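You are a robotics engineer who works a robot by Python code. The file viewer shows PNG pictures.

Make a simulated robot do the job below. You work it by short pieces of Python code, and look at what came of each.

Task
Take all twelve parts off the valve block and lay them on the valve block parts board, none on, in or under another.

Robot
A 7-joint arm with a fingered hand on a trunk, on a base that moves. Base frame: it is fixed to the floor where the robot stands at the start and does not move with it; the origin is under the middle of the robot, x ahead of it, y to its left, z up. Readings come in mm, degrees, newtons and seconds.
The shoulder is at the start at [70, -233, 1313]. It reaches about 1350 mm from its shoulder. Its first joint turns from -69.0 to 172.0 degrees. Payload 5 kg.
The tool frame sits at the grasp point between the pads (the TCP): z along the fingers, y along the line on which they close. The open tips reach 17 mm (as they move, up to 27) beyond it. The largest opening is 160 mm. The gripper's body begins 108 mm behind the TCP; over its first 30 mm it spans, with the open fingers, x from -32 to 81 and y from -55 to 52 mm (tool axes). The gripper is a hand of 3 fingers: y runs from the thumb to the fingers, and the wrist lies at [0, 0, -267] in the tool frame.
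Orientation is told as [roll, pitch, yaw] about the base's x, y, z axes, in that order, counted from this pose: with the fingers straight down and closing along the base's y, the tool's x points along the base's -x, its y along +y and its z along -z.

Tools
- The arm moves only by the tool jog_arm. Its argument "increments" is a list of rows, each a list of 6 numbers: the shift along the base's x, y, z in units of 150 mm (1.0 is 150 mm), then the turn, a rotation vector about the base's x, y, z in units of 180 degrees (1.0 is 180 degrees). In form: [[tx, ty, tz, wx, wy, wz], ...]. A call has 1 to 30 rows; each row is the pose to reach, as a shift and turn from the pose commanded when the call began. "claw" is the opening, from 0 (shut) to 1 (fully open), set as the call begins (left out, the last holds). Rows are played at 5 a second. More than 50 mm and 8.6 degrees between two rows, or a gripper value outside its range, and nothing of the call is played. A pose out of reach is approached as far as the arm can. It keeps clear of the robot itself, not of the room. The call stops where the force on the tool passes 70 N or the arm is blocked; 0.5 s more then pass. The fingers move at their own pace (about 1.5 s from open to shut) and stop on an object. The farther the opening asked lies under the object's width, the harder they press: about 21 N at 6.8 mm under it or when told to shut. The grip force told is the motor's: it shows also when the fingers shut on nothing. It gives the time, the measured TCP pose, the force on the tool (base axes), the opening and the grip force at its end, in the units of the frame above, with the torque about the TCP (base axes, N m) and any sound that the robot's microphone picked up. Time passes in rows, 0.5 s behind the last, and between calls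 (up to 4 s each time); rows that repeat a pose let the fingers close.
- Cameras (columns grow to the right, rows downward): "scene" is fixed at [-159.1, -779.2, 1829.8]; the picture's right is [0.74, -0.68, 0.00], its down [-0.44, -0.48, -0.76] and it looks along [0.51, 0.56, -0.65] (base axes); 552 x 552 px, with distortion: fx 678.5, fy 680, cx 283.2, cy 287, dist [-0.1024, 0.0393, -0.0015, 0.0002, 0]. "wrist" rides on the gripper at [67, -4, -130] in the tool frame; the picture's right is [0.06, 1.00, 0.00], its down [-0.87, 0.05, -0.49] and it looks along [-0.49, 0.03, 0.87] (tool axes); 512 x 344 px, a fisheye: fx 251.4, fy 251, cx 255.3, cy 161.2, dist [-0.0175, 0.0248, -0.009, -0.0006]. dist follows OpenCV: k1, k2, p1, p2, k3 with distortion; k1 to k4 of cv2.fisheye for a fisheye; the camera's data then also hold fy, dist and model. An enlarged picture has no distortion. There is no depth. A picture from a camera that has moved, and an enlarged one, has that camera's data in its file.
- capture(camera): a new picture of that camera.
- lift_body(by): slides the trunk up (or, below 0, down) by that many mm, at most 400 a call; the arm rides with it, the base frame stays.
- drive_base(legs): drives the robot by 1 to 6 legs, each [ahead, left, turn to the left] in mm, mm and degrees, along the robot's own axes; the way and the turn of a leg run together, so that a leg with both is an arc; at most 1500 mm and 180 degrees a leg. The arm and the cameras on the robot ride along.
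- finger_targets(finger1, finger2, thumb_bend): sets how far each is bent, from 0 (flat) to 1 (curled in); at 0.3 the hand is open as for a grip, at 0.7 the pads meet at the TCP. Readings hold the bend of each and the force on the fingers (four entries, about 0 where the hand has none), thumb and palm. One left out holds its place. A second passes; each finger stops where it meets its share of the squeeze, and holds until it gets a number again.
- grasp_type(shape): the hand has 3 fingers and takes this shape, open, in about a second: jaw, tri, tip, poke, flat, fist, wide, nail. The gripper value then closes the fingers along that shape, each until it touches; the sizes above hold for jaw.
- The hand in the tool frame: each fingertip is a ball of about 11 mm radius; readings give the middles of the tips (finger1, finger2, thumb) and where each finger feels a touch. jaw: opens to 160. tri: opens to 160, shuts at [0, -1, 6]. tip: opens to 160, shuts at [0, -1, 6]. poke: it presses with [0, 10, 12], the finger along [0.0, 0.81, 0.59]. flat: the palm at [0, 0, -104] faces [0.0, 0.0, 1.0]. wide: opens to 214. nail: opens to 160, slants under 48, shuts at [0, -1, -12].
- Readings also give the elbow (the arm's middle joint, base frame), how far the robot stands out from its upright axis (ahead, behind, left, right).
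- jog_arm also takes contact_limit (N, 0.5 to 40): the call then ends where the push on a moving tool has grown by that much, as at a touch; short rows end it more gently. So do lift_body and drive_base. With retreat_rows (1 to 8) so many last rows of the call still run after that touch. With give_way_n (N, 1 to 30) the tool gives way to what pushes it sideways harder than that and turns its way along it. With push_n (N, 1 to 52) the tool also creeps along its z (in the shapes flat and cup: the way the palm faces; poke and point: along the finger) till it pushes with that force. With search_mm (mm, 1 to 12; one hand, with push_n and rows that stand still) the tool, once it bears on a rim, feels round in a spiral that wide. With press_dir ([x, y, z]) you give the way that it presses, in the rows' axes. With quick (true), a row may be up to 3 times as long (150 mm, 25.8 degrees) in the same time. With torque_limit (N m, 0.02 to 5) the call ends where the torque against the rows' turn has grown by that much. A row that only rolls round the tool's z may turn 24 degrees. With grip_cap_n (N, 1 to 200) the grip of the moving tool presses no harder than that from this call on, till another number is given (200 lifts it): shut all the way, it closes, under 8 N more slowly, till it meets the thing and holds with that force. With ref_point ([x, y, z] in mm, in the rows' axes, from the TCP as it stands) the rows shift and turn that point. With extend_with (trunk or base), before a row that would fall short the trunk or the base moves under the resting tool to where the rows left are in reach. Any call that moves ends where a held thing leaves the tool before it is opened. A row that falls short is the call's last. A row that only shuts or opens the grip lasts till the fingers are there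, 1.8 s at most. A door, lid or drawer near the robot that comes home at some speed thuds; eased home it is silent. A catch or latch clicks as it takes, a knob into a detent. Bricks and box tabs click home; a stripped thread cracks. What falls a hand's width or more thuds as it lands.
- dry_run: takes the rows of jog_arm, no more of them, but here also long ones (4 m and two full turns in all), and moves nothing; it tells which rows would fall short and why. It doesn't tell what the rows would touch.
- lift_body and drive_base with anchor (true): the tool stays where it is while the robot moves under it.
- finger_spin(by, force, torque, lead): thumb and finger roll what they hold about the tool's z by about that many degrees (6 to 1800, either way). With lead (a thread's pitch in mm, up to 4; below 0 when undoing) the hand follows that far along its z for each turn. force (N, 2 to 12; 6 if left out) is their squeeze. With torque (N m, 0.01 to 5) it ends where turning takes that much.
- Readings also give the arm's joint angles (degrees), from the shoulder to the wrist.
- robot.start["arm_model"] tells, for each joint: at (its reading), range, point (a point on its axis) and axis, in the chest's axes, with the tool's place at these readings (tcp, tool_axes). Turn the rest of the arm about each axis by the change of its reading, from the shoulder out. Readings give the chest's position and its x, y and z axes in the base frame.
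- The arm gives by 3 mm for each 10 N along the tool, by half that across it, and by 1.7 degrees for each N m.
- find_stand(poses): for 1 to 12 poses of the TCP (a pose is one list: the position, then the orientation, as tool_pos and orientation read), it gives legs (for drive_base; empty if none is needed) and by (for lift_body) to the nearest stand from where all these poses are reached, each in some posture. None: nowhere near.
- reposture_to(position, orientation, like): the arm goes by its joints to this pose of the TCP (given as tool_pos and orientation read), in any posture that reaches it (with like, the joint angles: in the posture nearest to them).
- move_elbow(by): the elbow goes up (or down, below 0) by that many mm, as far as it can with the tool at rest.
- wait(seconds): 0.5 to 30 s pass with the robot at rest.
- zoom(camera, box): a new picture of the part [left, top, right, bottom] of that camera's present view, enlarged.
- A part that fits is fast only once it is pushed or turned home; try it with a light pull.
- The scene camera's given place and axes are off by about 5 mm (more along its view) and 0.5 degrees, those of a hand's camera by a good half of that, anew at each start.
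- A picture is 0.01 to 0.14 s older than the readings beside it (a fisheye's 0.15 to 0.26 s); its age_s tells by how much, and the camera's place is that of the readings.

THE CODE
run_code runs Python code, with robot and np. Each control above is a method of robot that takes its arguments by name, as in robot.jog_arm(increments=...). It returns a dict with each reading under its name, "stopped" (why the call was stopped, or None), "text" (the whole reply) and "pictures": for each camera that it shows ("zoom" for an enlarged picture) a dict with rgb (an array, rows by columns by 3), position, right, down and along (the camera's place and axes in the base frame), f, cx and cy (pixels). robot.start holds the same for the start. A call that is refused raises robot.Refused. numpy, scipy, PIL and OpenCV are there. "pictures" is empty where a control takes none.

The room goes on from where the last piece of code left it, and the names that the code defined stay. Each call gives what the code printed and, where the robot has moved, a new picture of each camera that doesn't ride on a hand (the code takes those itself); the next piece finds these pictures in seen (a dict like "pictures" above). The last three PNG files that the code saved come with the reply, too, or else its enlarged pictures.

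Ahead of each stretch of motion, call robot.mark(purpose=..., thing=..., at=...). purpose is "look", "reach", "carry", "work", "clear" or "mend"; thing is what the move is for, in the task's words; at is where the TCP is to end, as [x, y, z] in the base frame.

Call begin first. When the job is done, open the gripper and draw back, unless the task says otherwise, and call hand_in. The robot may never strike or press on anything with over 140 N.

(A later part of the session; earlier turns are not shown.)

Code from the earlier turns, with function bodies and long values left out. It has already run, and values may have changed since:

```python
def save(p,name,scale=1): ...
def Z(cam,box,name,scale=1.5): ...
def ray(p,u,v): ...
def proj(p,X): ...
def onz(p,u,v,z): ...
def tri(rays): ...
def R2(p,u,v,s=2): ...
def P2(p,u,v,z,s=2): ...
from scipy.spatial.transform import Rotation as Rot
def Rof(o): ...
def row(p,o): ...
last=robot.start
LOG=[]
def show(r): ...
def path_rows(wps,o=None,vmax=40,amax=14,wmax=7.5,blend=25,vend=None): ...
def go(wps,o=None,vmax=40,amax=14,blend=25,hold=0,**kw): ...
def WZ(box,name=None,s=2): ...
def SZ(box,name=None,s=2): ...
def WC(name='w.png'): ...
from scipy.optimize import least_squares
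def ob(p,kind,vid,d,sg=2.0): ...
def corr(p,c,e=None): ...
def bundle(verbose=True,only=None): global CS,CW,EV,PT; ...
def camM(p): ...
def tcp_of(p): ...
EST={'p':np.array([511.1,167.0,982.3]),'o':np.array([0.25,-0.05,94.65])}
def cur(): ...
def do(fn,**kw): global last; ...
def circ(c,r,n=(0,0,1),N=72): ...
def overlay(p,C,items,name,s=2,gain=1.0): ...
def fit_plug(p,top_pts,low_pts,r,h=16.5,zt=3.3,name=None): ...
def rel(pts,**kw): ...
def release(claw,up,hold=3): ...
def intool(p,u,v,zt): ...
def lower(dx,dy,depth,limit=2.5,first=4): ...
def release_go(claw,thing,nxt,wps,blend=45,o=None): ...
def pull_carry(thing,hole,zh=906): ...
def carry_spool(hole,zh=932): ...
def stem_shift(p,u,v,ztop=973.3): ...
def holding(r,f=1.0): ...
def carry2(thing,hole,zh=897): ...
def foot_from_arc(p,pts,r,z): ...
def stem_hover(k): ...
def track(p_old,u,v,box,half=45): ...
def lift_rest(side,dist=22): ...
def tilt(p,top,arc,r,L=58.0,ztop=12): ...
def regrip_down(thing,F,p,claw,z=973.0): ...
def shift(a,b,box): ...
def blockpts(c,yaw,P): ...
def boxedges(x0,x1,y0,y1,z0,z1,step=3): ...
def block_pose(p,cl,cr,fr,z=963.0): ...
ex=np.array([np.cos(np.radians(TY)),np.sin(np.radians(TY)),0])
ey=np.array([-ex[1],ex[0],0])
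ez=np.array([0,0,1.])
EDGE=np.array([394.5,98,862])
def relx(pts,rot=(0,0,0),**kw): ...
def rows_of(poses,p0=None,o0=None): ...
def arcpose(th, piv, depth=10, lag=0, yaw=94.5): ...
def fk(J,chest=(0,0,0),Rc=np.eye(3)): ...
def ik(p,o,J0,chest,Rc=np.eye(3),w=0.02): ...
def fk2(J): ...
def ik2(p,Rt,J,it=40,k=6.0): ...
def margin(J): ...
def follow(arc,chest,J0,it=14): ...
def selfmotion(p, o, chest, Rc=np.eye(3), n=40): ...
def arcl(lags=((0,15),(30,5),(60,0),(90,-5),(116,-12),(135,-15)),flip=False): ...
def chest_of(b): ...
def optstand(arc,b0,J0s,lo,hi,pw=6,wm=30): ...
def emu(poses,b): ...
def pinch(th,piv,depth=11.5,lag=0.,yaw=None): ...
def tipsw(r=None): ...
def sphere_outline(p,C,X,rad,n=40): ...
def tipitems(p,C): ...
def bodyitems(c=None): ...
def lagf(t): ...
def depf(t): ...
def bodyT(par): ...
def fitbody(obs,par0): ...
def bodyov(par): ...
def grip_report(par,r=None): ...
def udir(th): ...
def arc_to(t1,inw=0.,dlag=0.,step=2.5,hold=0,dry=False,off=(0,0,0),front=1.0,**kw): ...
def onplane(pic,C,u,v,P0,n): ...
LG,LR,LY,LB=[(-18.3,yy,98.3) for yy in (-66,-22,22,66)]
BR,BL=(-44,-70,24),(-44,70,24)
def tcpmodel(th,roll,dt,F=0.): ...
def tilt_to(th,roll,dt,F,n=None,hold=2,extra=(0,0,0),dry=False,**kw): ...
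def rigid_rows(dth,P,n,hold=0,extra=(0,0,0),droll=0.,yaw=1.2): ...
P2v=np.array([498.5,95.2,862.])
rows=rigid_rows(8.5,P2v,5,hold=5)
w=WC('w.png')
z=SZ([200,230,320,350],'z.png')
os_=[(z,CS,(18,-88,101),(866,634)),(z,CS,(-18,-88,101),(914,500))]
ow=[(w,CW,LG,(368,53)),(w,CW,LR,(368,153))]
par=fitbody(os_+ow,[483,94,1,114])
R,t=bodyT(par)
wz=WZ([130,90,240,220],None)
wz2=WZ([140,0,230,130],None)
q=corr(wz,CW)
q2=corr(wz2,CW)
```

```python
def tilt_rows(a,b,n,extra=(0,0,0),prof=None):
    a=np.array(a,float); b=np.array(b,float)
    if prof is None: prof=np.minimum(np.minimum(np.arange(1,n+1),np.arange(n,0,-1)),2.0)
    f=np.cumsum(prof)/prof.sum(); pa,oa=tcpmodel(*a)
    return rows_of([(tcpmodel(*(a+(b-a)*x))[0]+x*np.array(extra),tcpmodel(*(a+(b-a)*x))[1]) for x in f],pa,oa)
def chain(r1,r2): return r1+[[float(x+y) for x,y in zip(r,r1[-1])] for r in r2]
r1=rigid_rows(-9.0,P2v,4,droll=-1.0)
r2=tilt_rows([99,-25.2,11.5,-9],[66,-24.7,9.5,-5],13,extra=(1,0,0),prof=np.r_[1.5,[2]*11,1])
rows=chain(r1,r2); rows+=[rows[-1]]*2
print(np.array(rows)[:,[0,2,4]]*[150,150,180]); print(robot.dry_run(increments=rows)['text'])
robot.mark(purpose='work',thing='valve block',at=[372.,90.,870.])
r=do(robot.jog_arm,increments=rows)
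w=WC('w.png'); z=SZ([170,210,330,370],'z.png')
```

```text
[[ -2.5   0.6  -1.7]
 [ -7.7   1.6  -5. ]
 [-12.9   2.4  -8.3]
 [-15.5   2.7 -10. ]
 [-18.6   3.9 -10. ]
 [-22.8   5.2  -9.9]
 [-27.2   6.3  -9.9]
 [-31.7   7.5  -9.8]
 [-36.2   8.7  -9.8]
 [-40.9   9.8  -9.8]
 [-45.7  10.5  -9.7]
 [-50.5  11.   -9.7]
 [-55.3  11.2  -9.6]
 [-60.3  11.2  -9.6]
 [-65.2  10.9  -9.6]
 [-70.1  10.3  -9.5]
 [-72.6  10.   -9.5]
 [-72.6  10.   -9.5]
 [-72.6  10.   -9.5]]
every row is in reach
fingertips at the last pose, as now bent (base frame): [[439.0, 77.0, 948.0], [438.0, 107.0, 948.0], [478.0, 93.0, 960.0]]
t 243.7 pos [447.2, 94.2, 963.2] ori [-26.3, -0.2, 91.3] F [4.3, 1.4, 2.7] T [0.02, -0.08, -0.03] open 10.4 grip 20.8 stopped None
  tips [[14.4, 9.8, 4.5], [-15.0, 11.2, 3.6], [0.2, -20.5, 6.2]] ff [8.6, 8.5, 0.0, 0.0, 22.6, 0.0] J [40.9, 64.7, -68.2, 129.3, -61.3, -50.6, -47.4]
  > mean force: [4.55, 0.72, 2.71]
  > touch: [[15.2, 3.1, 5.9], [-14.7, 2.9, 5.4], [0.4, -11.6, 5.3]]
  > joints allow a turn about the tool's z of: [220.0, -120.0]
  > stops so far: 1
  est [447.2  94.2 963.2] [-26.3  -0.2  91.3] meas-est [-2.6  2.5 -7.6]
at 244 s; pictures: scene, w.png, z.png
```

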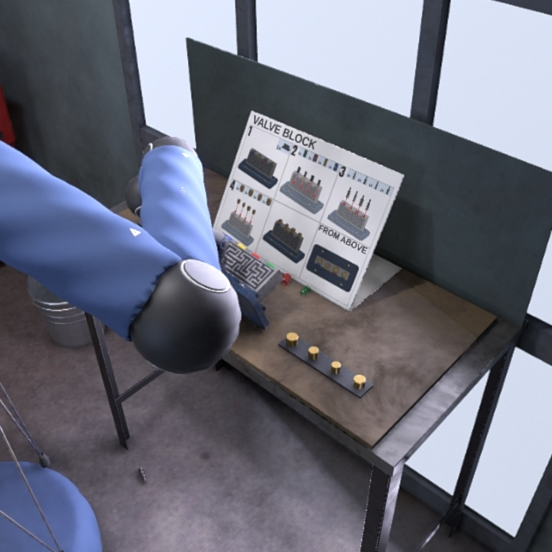

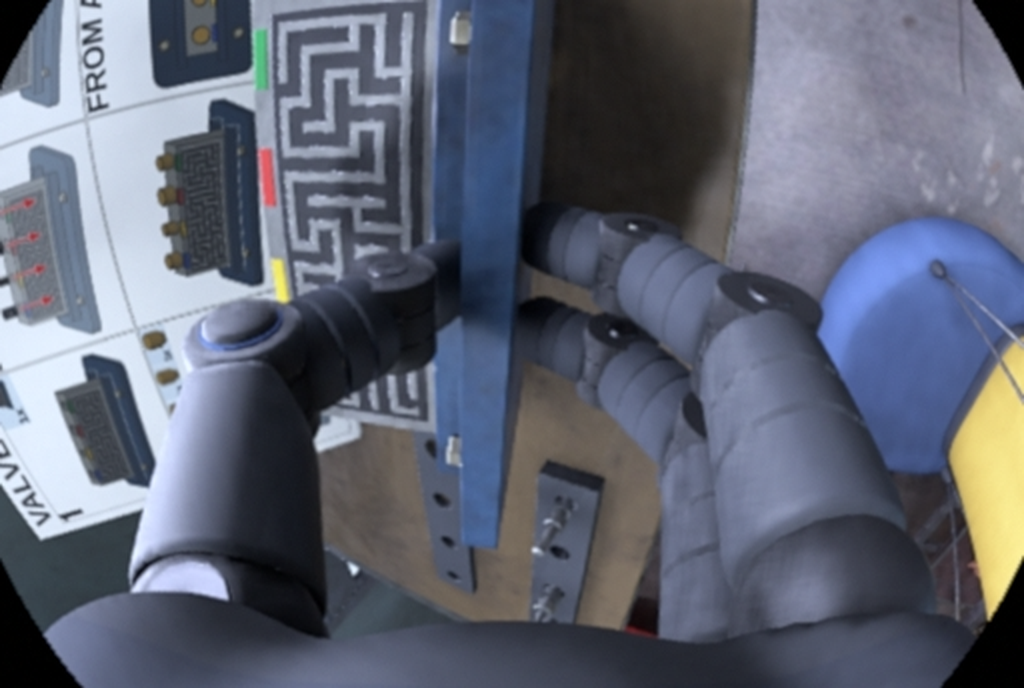

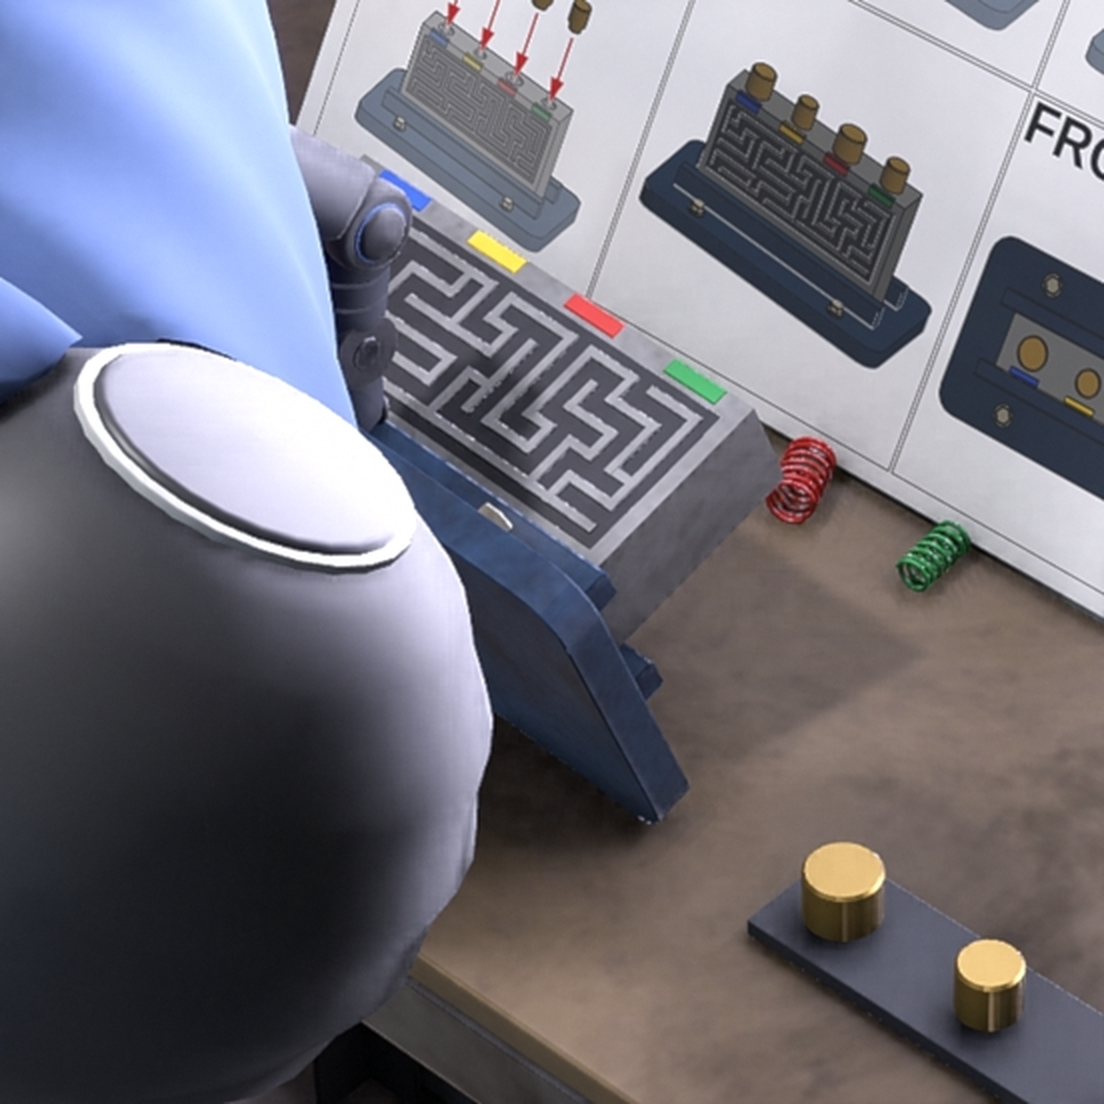

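```python
os_=[(z,CS,(18,-88,101),(781,472)),(z,CS,(-18,-88,101),(754,409)),(z,CS,LG,(695,382)),(z,CS,LR,(594,315)),(z,CS,LY,(497,252)),(z,CS,LB,(402,190))]
ow=[(w,CW,LG,(261,59)),(w,CW,LR,(267,177)),(w,CW,LY,(282,281)),(w,CW,BR,(451,29)),(w,CW,BL,(447,451))]
par=fitbody(os_,[483,94,1,70]); grip_report(par)
par2=fitbody(ow,[483,94,1,70]); grip_report(par2)
for r_ in LOG[-6:]:
    J=np.array(r_['joint angles']); p,M,_=fk(J,np.array(r_['chest position']),np.array(r_['chest axes']).T); print(r_['tool_pos'],p,r_['chest position'],r_['wrist_force'])
```

```text
fit [482.8  94.    1.2  69.1] res [ 3.9  4.6 -1.3 -1.2 -0.6 -2.  -0.6 -0.6 -1.1 -0.9 -0.3 -0.2]
tips in body (depth,y,z): [(np.float64(16.2), np.float64(-13.5), np.float64(-6.5)), (np.float64(15.3), np.float64(15.9), np.float64(-8.0)), (np.float64(15.0), np.float64(0.7), np.float64(23.8))] lag -5.4
force on body (body axes) [ 0.9 -0.6 -5.2] moment about pivot -478 twist 80
fit [485.4  93.1   1.5  68.6] res [  0.9   1.    1.9  -0.3   0.3   1.5   0.    3.7   2.  -10.2]
tips in body (depth,y,z): [(np.float64(15.2), np.float64(-12.3), np.float64(-7.9)), (np.float64(14.4), np.float64(17.1), np.float64(-9.3)), (np.float64(14.3), np.float64(1.8), np.float64(22.5))] lag -4.9
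force on body (body axes) [ 0.9 -0.6 -5.2] moment about pivot -485 twist 80
[384.4, 90.3, 926.7] [381.8  89.8 927.7] [-133.0, 406.7, 1538.4] [-8.7, 2.9, -17.6]
[407.3, 91.1, 950.2] [405.8  90.9 953.7] [-135.1, 408.0, 1539.6] [-12.1, 3.7, -3.8]
[450.5, 93.0, 969.7] [447.2  92.1 971.4] [-134.1, 407.9, 1538.0] [-0.7, -1.2, 14.4]
[507.5, 92.9, 963.3] [504.8  94.9 965. ] [-132.2, 410.0, 1537.7] [10.5, 0.8, 24.2]
[523.2, 94.6, 958.9] [522.2  94.3 962.3] [-128.7, 410.0, 1537.8] [15.0, 3.1, 13.2]
[447.2, 94.2, 963.2] [446.3  92.  965.6] [-131.5, 408.1, 1537.5] [4.3, 1.4, 2.7]
at 244 s; pictures: none, as the robot has not moved
```

```python
piv=np.array([483.,94.,862.])
def eq_state():
    p=np.array(last['tool_pos']); o=np.array(last['orientation'])
    s=least_squares(lambda x:(pinch(x[0],piv,x[1],o[0]+90-x[0])[0]-p)[[0,2]],[50,12]); return np.array([s.x[0],s.x[1],o[0]+90-s.x[0]])
def pinch_to(b,n,hold=2,extra=(0,0,0),a=None,prof=None,**kw):
    a=eq_state() if a is None else np.array(a,float); b=np.array(b,float); print('from',a,'to',b)
    if prof is None: prof=np.minimum(np.minimum(np.arange(1,n+1),np.arange(n,0,-1)),2.0)
    f=np.cumsum(prof)/prof.sum()
    g=lambda s:pinch(s[0],piv,s[1],s[2]); pa,oa=g(a)
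    rows=rows_of([(g(a+(b-a)*x)[0]+x*np.array(extra),g(a+(b-a)*x)[1]) for x in f],pa,oa); rows+=[rows[-1]]*hold
    d=robot.dry_run(increments=rows)
    if 'every row' not in d['text']: print(d['text']); return
    r=do(robot.jog_arm,increments=rows,**kw); print('now',eq_state()); return r
a=eq_state()
r=pinch_to([36,a[1]-0.5,4],13)
w=WC('w.png'); z=SZ([150,220,320,390],'z.png')
```

```text
from [66.5 16.9 -2.8] to [36.  16.4  4. ]
t 246.8 pos [393.7, 91.4, 927.3] ori [-49.7, -0.2, 91.2] F [-8.9, 6.9, -9.0] T [0.05, -0.34, 0.03] open 10.2 grip 21.3 stopped None
  tips [[15.2, 16.4, 5.8], [-15.8, 16.0, 6.5], [-0.4, -14.8, 4.4]] ff [15.0, 14.7, 0.0, 0.1, 26.9, 0.0] J [14.0, 67.6, -79.2, 131.0, 43.7, -51.1, -132.9]
  > mean force: [-9.12, 5.55, -9.05]
  > touch: [[14.5, 7.9, 4.6], [-16.0, 7.7, 5.2], [1.5, -11.7, 12.1]]
  > joints allow a turn about the tool's z of: [310.0, -40.0]
  > stops so far: 1
  est [393.7  91.4 927.3] [-49.7  -0.2  91.2] meas-est [-7.1 -1.7 -4.6]
now [31.7 13.6  8.6]
at 247 s; pictures: scene, w.png, z.png
```

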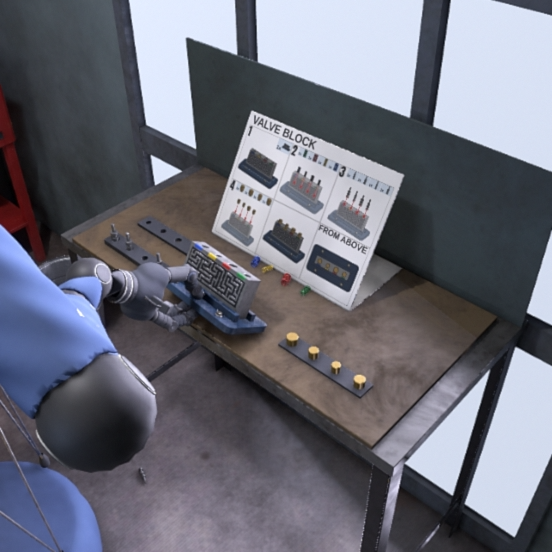

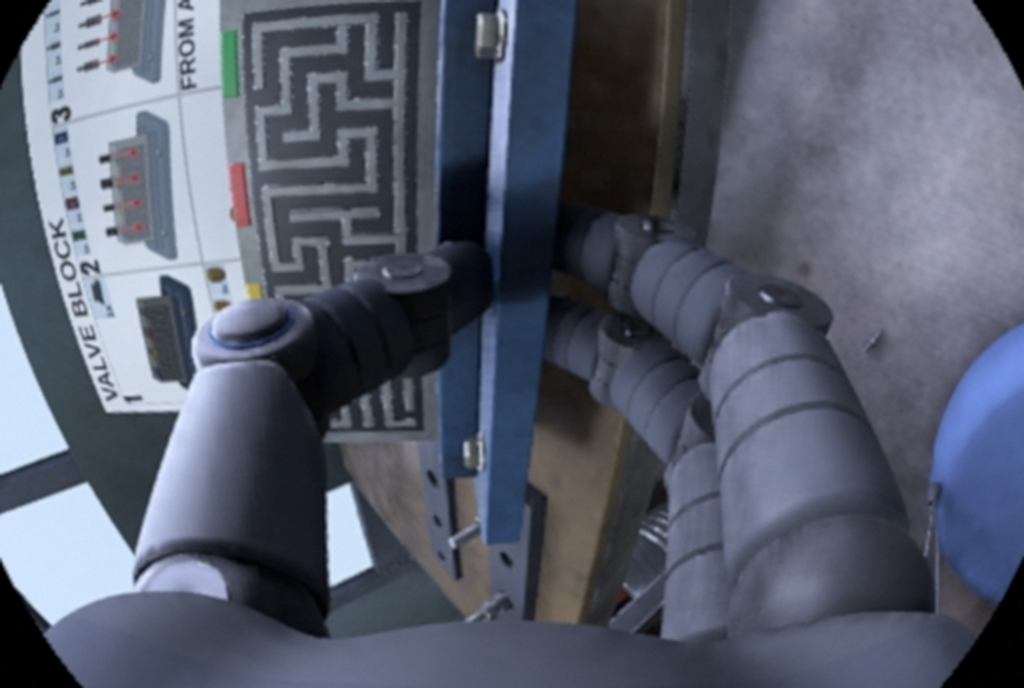

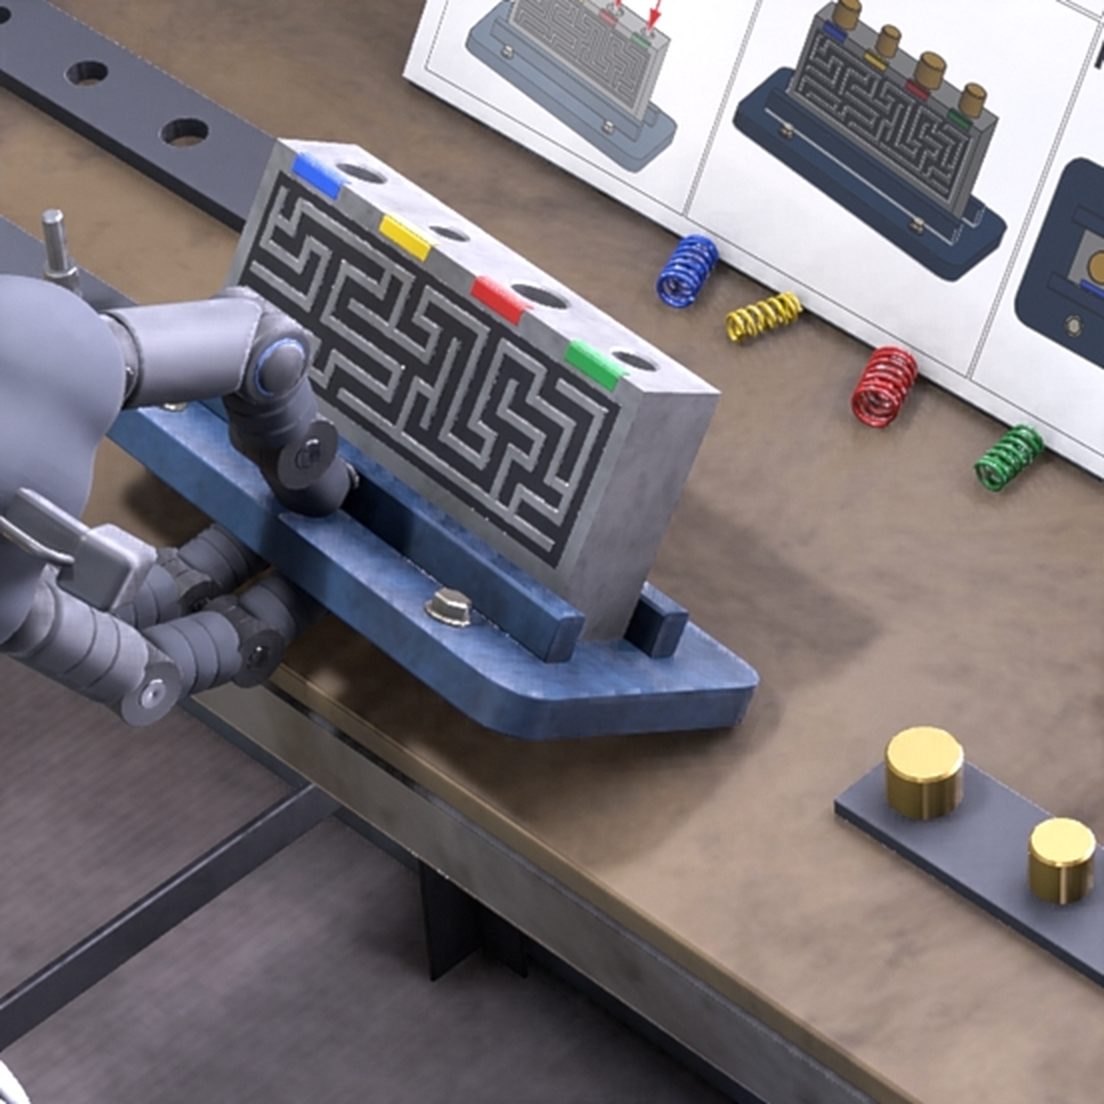

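```python
os_=[(z,CS,(18,-88,101),(719,394)),(z,CS,(-18,-88,101),(641,394)),(z,CS,(-18,88,101),(277,139)),(z,CS,(18,88,101),(355,143))]
ow=[(w,CW,LG,(231,64)),(w,CW,LR,(239,194)),(w,CW,BR,(477,35)),(w,CW,BL,(465,454))]
par=fitbody(os_,[483,94,1,30]); grip_report(par)
par2=fitbody(ow,[483,94,1,30]); grip_report(par2)
q=corr(z,CS)
print('board edge top',[P2(q,u,v,862) for u,v in [(330,678),(600,870),(880,1072)]])
overlay(z,CS,bodyov(par)+tipitems(z,CS)+[([EDGE+ey*t for t in np.arange(-200,200,3)],'lime'),([EDGE+ey*t-4*ex-10*ez for t in np.arange(-200,200,3)],'orange')],'a.png')
```

```text
fit [483.9  93.8   0.8  30.4] res [ 0.2 -0.7 -0.7 -0.8 -1.   0.3  1.7  1.5]
tips in body (depth,y,z): [(np.float64(10.2), np.float64(-16.4), np.float64(-6.5)), (np.float64(10.7), np.float64(14.6), np.float64(-6.2)), (np.float64(14.1), np.float64(-0.7), np.float64(24.5))] lag 9.9
force on body (body axes) [ 3.2 -5.7 12.4] moment about pivot 1747 twist 341
fit [478.   94.6   1.4  32.8] res [ 3.9 -0.8  5.7  0.  -1.8 -0.2 -0.9  0.2]
tips in body (depth,y,z): [(np.float64(15.3), np.float64(-16.3), np.float64(-7.8)), (np.float64(16.1), np.float64(14.7), np.float64(-7.4)), (np.float64(18.0), np.float64(-0.9), np.float64(23.4))] lag 7.5
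force on body (body axes) [ 2.7 -5.8 12.5] moment about pivot 1691 twist 341
board edge top [array([400.1,  83.8, 862. ]), array([408.2, -39.5, 862. ]), array([ 415. , -156.6,  862. ])]
at 247 s; pictures: a.png
```

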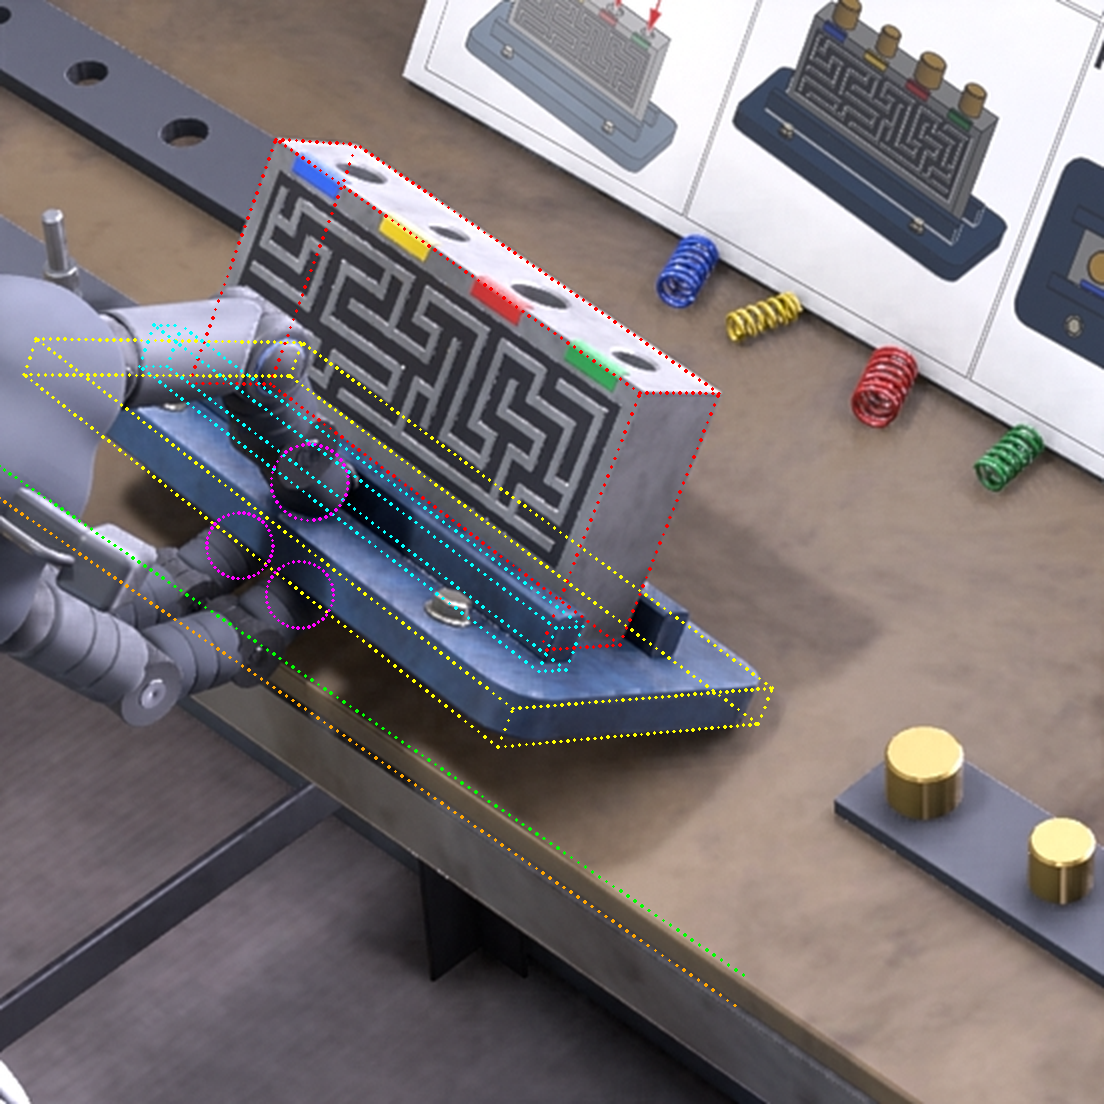

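```python
a=eq_state()
r=pinch_to([0.5,11.0,9.5],13,extra=(-2,0.5,0),prof=np.r_[1,[2]*7,1.7,1.4,1.2,1,0.7])
w=WC('w.png'); z=SZ([130,240,290,400],'z.png')
```

```text
from [31.7 13.6  8.6] to [ 0.5 11.   9.5]
t 249.9 pos [372.3, 90.3, 874.2] ori [-80.2, -0.1, 91.3] F [-4.9, -0.5, 6.6] T [0.0, -0.05, 0.03] open 10.4 grip 20.9 stopped None
  tips [[15.2, 20.0, 8.5], [-14.9, 19.2, 7.3], [-0.3, -9.6, 2.6]] ff [8.8, 9.5, 0.0, 0.0, 25.3, 0.0] J [-0.7, 54.4, -78.1, 111.2, 72.3, -10.9, -145.9]
  > mean force: [-4.56, -0.74, 6.55]
  > touch: [[15.6, 12.6, 5.7], [-15.2, 12.0, 7.5], [-0.3, -2.2, 3.1]]
  > joints allow a turn about the tool's z of: [320.0, -30.0]
  > stops so far: 1
  est [372.3  90.3 874.2] [-80.2  -0.1  91.3] meas-est [ 4.1 -1.   2.4]
now [ 1.8 12.8  8. ]
at 250 s; pictures: scene, w.png, z.png
```

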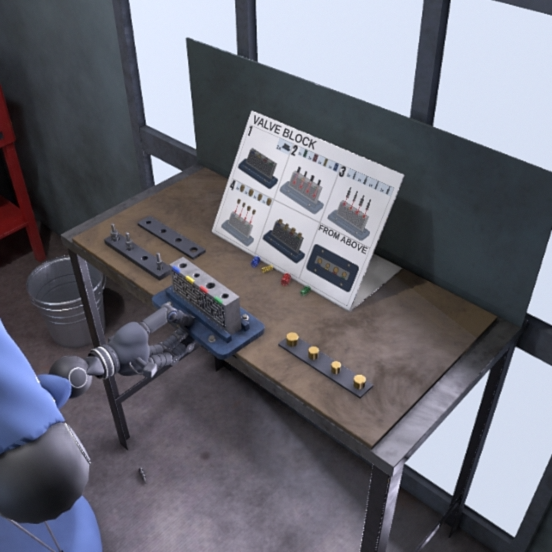

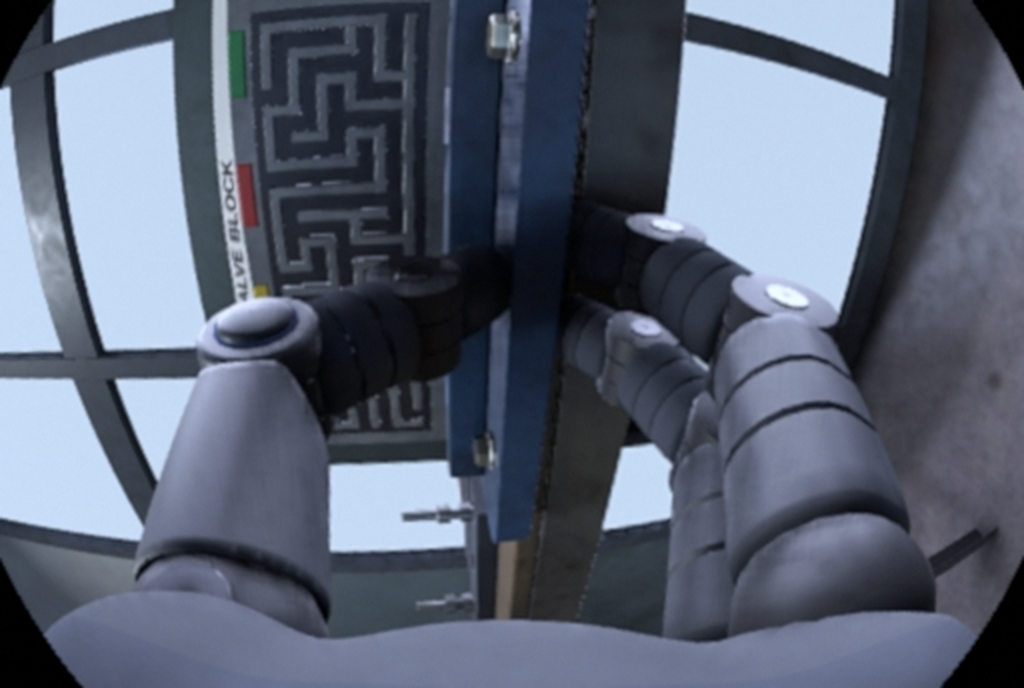

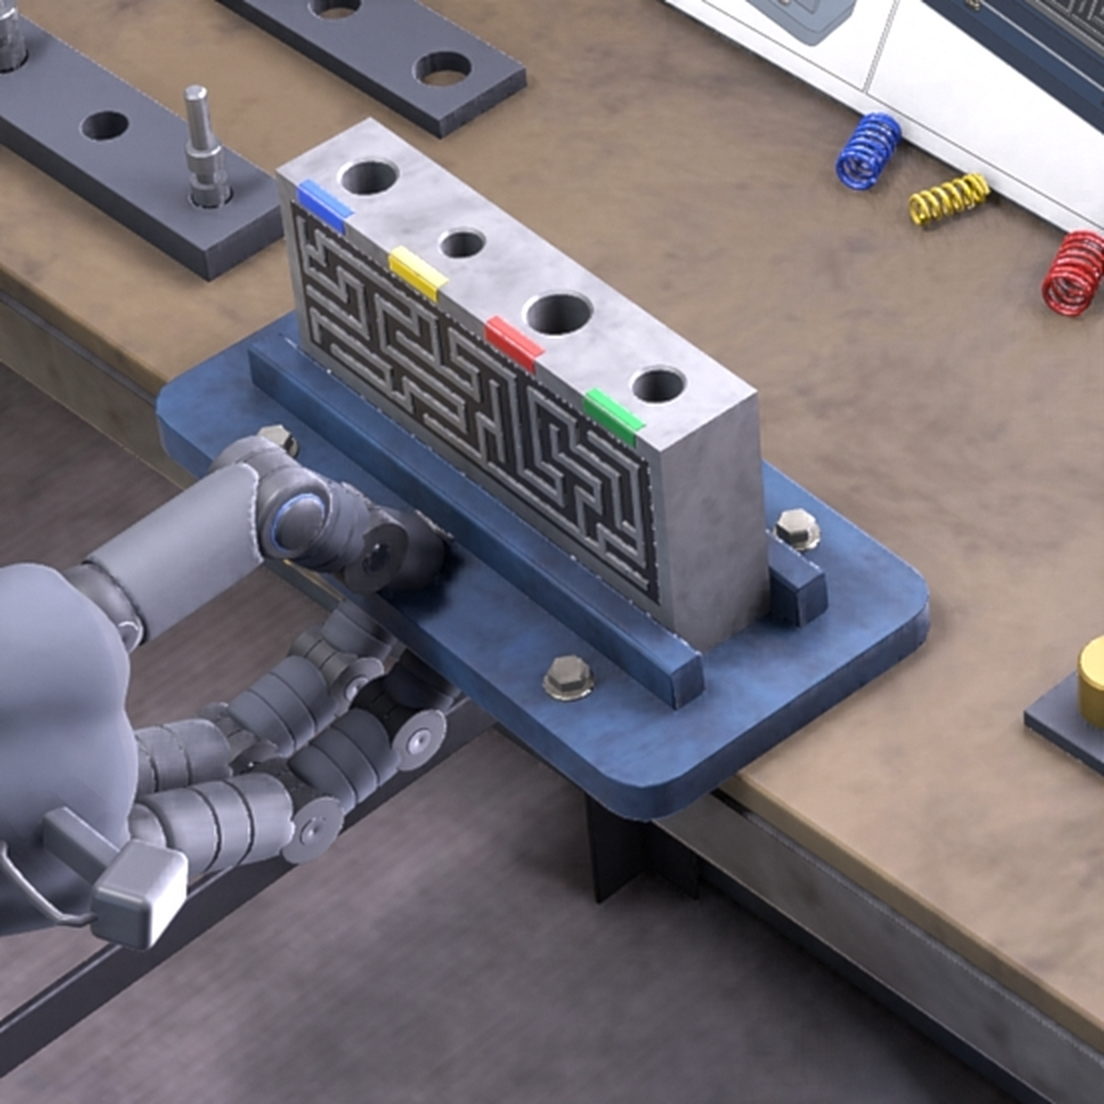

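```python
c,y=block_pose(z,(277,171),(662,451),(756,392))
p0,o0=cur(); EST['p']=p0+[-0.5,0,-1]
robot.mark(purpose='clear',thing='valve block',at=[340.,89.,872.])
rows=[[0,0,0,0,0,0]]*2+path_rows([(336,89,872),(336,88,955),(c[0]-18-13-7,c[1]-2.8,970)],(-80,0,94.5),vmax=26,amax=8,blend=18)
print(len(rows),robot.dry_run(increments=rows)['text'])
print(robot.dry_run(increments=rows_of([((386,91,970),(-80,0,94.5)),((440,93,970),(-80,0,94.5)),((490,95,970),(-80,0,94.5))]))['text'])
r=do(robot.jog_arm,increments=rows,claw=0.3)
w=WC('w.png'); z=SZ([130,220,290,380],'z.png')
```

```text
centre [423.9  90.9 963. ] yaw 1.51 len 175.5 35.0
11 every row is in reach
fingertips at the last pose, as now bent (base frame): [[393.0, 74.0, 943.0], [391.0, 104.0, 944.0], [391.0, 89.0, 973.0]]
every row is in reach
fingertips at the last pose, as now bent (base frame): [[497.0, 81.0, 943.0], [495.0, 111.0, 944.0], [496.0, 96.0, 973.0]]
t 254.8 pos [387.6, 89.3, 964.5] ori [-79.2, -0.1, 94.3] F [0.3, -0.7, 0.5] T [0.05, 0.0, 0.01] open 47.4 grip 0.2 stopped None
  tips [[14.5, 34.9, 7.1], [-14.7, 34.6, 6.7], [-0.2, -36.3, 4.8]] ff [0.0, 0.1, 0.0, 0.1, 0.0, 0.0] J [-2.7, 61.0, -72.1, 123.1, 66.7, -14.2, -150.0]
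  > joints allow a turn about the tool's z of: [320.0, -20.0]
  > stops so far: 1
  est [387.6  89.3 964.5] [-79.2  -0.1  94.3] meas-est [ 1.7  1.2 -5.5]
at 255 s; pictures: scene, w.png, z.png
```

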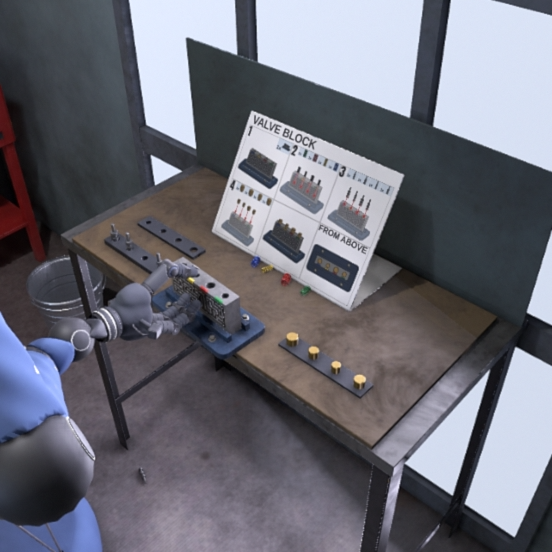

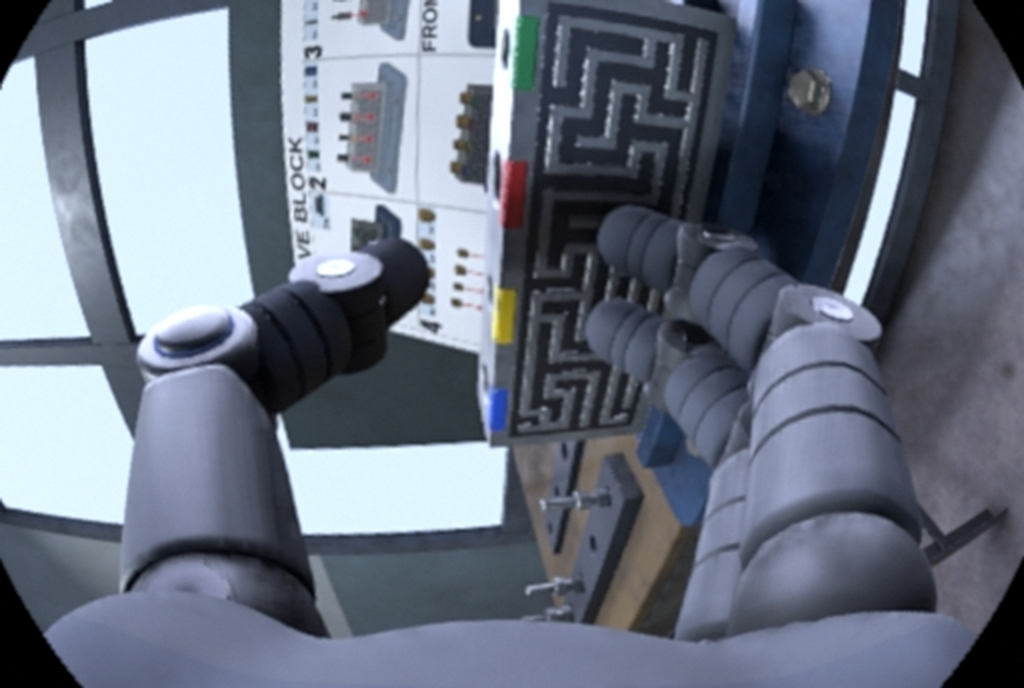

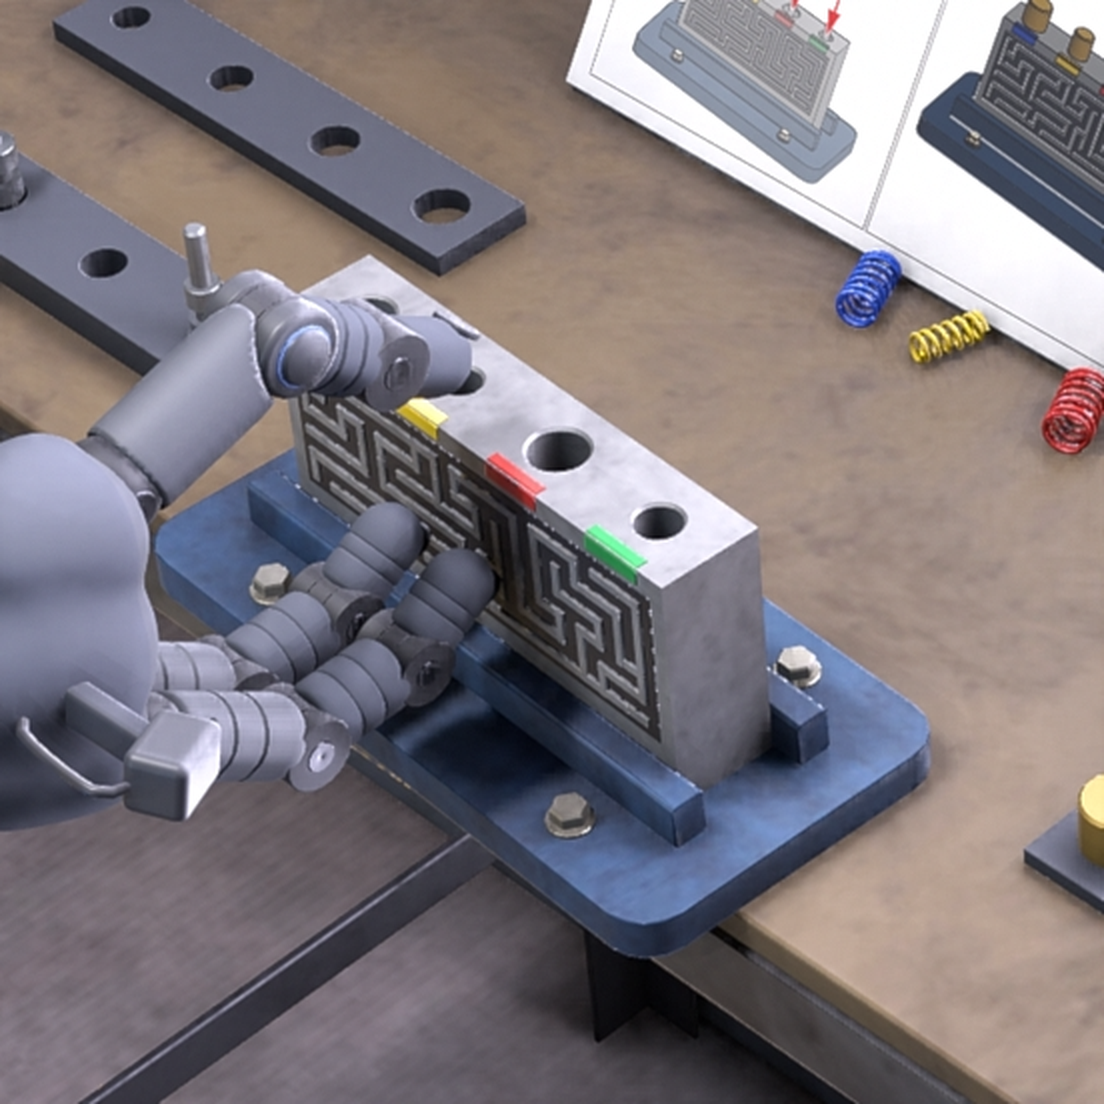

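```python
robot.mark(purpose='carry',thing='valve block',at=[483.,95.,965.])
d=np.array([488.5,95.8,965.5])-cur()[0]
prof=np.r_[3,4,5,7,[10]*7,7,4]; f=np.cumsum(prof)/prof.sum()
r=rel([d*x for x in f])
z=SZ([160,210,320,370],'z.png')
```

```text
t 257.7 pos [481.5, 94.1, 962.2] ori [-78.2, 0.0, 94.7] F [-17.6, -1.2, -0.5] T [0.01, 0.65, 0.01] open 47.2 grip 0.0 stopped None
  tips [[14.5, 34.9, 7.1], [-14.4, 34.8, 6.4], [-0.2, -36.3, 4.8]] ff [7.8, 9.4, 0.1, 0.0, 0.0, 0.0] J [5.1, 59.0, -69.2, 118.9, 57.6, -21.2, -145.1]
  > touch: [[14.7, 34.2, 18.9], [-15.1, 33.7, 18.9], -]
  > joints allow a turn about the tool's z of: [320.0, -30.0]
  > stops so far: 1
  est [481.5  94.1 962.2] [-78.2   0.   94.7] meas-est [-7.  -1.7 -3.3]
at 258 s; pictures: scene, z.png
```

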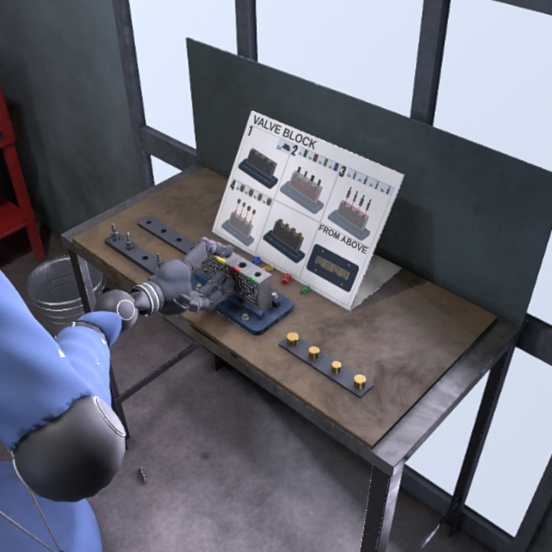

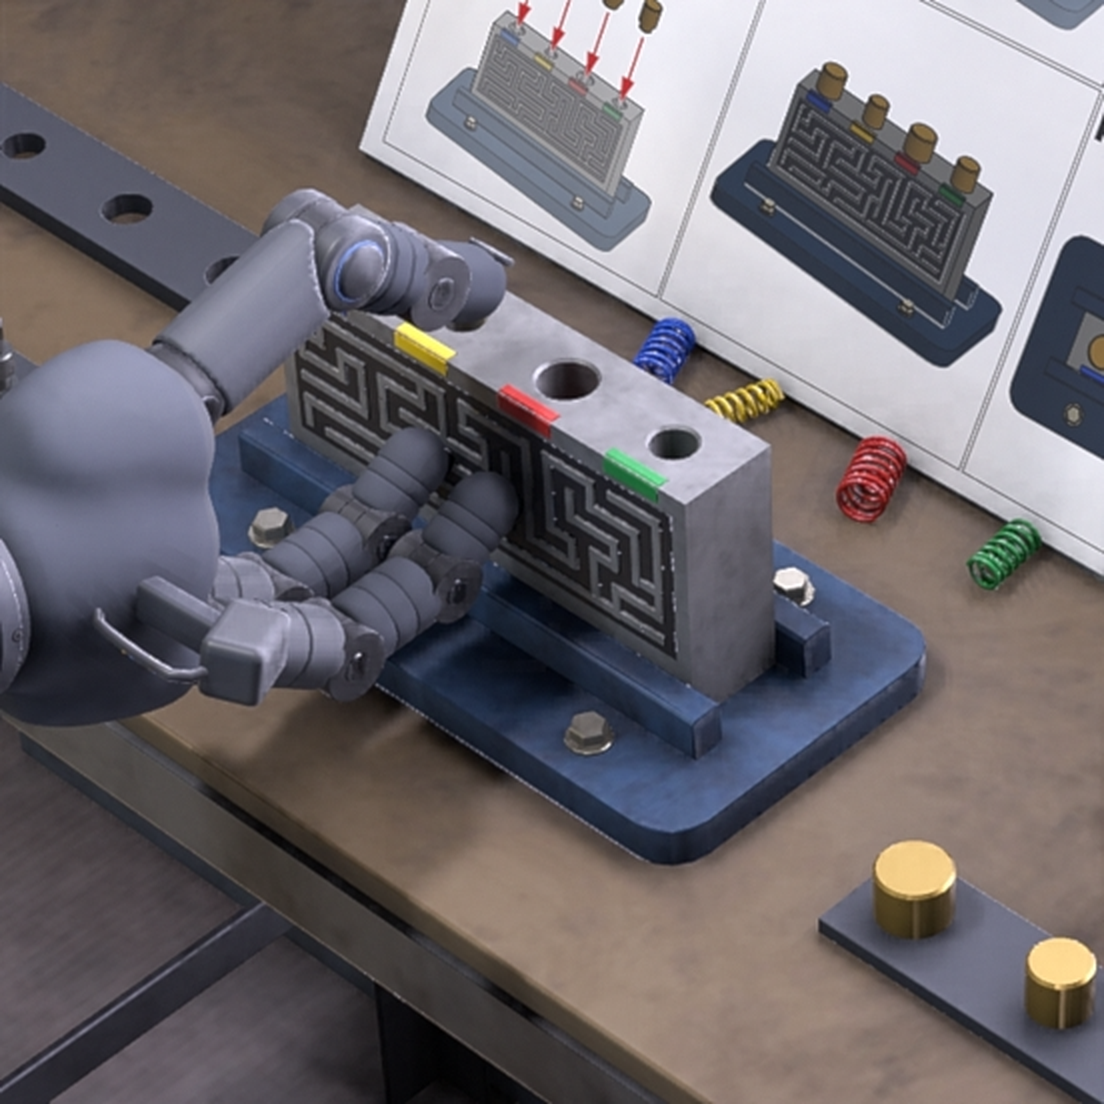

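```python
q=corr(z,CS); a_,b_=P2(q,686,504,963),P2(q,771,447,963); far=P2(q,358,206,963)
print('centre',(a_+far)/2,'yaw',np.degrees(np.arctan2(b_[0]-far[0],far[1]-b_[1])))
zs=SZ([118,450,166,498],'a.png'); zl=SZ([60,300,260,500],'b.png')
def bench_clear(P,rad):
    d=(P-EDGE)@ex+5; l=(P-EDGE)@ey
    dx=max(-d,d-450,0); dy=max(l-475,-520-l,0); dz=max(818-P[2],P[2]-862,0)
    c1=np.sqrt(dx*dx+dy*dy+dz*dz)
    c2=np.hypot(P[0]-352,P[1]-560)-20 if P[2]<862 else 1e3
    return min(c1,c2)-rad
def arm_clear(J,ch,Rc=np.eye(3)):
    p,M,pts,_=fk2(np.array(J,float)); pts=ch+pts@Rc.T; p=ch+Rc@p; M=Rc@M; cl=[]
    for a,b,r0,r1 in [(pts[1],pts[3],85,75),(pts[3],pts[5],75,50),(pts[5],p,50,45)]:
        cl+=[bench_clear(a+(b-a)*t,r0+(r1-r0)*t) for t in np.linspace(0,1,9)]
    cl.append(bench_clear(p+M@[67,-4,-130],25))
    return min(cl),pts[3]
for b in [(-135,413,630,0),(-135,413,750,0),(-135,413,630,-30)]:
    ch,Rz=chest_of(np.array(b,float))
    for yw in (72.5,):
        S=selfmotion(np.array([341,428,2.]),np.array([0,0,yw]),ch,Rz,n=120)
        print(b)
        for sw,m,J in S[::max(1,len(S)//12)]:
            cl,el=arm_clear(J,ch,Rz); print('   ',int(sw),int(m),J.round(),'clear',int(cl),el.round())
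print(last['text'])
```

```text
centre [509.5  97.  963. ] yaw 4.64475056270298
(-135, 413, 630, 0)
    41 6 [  97.    2. -141.  121.  -41.  -16.   36.] clear 62 [502. 187. 677.]
    69 16 [  80.   16. -117.  119.  -68.  -23.   28.] clear 62 [478.  55. 519.]
    71 13 [  78.   17. -115.  119.  -70.  -24.   28.] clear 62 [472.  46. 501.]
    75 10 [  75.   18. -111.  119.  -74.  -25.   27.] clear 62 [463.  36. 478.]
    77 8 [  73.   19. -109.  119.  -76.  -25.   27.] clear 62 [458.  30. 464.]
    79 6 [  71.   20. -107.  119.  -78.  -26.   26.] clear 62 [451.  25. 450.]
    82 4 [  70.   20. -105.  118.  -80.  -27.   26.] clear 62 [445.  21. 436.]
    86 0 [  66.   21. -100.  118.  -84.  -28.   25.] clear 62 [431.  15. 409.]
    86 0 [  66.   21. -100.  118.  -84.  -28.   25.] clear 62 [431.  15. 409.]
    86 0 [  66.   21. -100.  118.  -84.  -28.   25.] clear 62 [431.  15. 409.]
    86 0 [  66.   21. -100.  118.  -84.  -28.   25.] clear 62 [431.  15. 409.]
    86 0 [  66.   21. -100.  118.  -84.  -28.   25.] clear 62 [431.  15. 409.]
    86 0 [  66.   21. -100.  118.  -84.  -28.   25.] clear 62 [431.  15. 408.]
(-135, 413, 750, 0)
    -174 11 [  -9.    0.  -25.  111.  -16. -103. -122.] clear 62 [-112.  193.  191.]
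    -168 10 [ -10.   -4.  -19.  110.  -32. -104. -113.] clear 62 [-123.  235.  194.]
    -155 6 [ -11.  -15.   -6.  108.  -62. -108.  -99.] clear 62 [-123.  330.  212.]
    51 9 [  82.    6. -138.  110.  -45.  -22.   25.] clear 62 [493. 147. 649.]
    67 22 [  73.   14. -124.  109.  -58.  -27.   19.] clear 62 [464.  74. 573.]
    73 21 [  69.   17. -118.  108.  -63.  -29.   17.] clear 62 [446.  50. 538.]
    83 13 [  62.   20. -109.  107.  -70.  -33.   14.] clear 62 [414.  23. 488.]
    91 7 [  56.   21. -101.  107.  -76.  -37.   11.] clear 62 [383.   9. 447.]
    96 3 [ 52.  22. -96. 106. -80. -39.  10.] clear 62 [363.   4. 422.]
    101 0 [ 48.  22. -90. 106. -84. -41.   9.] clear 62 [341.   2. 397.]
    148 3 [  14.   18.  -68.  107.   74. -111. -168.] clear 62 [ 93.  41. 227.]
    150 4 [  13.   17.  -66.  107.   71. -110. -167.] clear 62 [ 82.  44. 223.]
    173 11 [  -3.    9.  -40.  111.   20. -103. -142.] clear 62 [-62. 117. 191.]
(-135, 413, 630, -30)
    54 4 [  90.  -18. -127.  107.  -54.   -9.   19.] clear 62 [370.  86. 614.]
    56 6 [  89.  -17. -126.  107.  -56.  -10.   18.] clear 62 [367.  76. 601.]
    66 9 [  83.  -13. -120.  106.  -65.  -14.   15.] clear 62 [355.  44. 546.]
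    66 10 [  82.  -13. -119.  106.  -65.  -14.   15.] clear 62 [354.  42. 542.]
    70 11 [  80.  -11. -117.  105.  -69.  -16.   14.] clear 62 [347.  32. 518.]
    71 11 [  79.  -11. -116.  105.  -69.  -16.   13.] clear 62 [345.  30. 514.]
    77 10 [  76.  -10. -113.  105.  -74.  -19.   12.] clear 62 [334.  19. 481.]
    81 6 [  73.   -8. -110.  104.  -78.  -21.   11.] clear 62 [324.  13. 455.]
    84 3 [  70.   -8. -108.  104.  -80.  -22.   10.] clear 62 [316.  10. 437.]
    88 0 [  67.   -7. -105.  104.  -84.  -24.    9.] clear 62 [305.   7. 410.]
    89 0 [  67.   -7. -105.  104.  -84.  -24.    9.] clear 62 [304.   7. 410.]
    89 0 [  67.   -7. -105.  104.  -84.  -24.    9.] clear 62 [304.   7. 410.]
time_s: 257.7
tool_pos: [481.5, 94.1, 962.2]
orientation: [-78.2, 0.0, 94.7]
wrist_force: [-17.6, -1.2, -0.5]
wrist_torque: [0.01, 0.65, 0.01]
opening: 47.2
grip_force: 0.0
shape: jaw
bend: [0.58, 0.58, 0.58]
finger forces: [7.8, 9.4, 0.1, 0.0, 0.0, 0.0]
fingertips: [[14.5, 34.9, 7.1], [-14.4, 34.8, 6.4], [-0.2, -36.3, 4.8]]
touch: [[14.7, 34.2, 18.9], [-15.1, 33.7, 18.9], -]
joint angles: [5.1, 59.0, -69.2, 118.9, 57.6, -21.2, -145.1]
elbow: [-32.6, -281.6, 1225.0]
joints allow a turn about the tool's z of: [320.0, -30.0]
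trunk travel left (down, up): [-928.0, 12.0]
robot x, y, heading: [-135.0, 413.2, -0.5]
stands out: [649.0, 280.0, 280.0, 795.0]
chest position: [-136.5, 408.2, 1537.1]
chest axes: [[1.0, -0.0077, -0.0003], [0.0077, 1.0, 0.0052], [0.0003, -0.0052, 1.0]]
stops so far: 1
at 258 s; pictures: a.png, b.png
```

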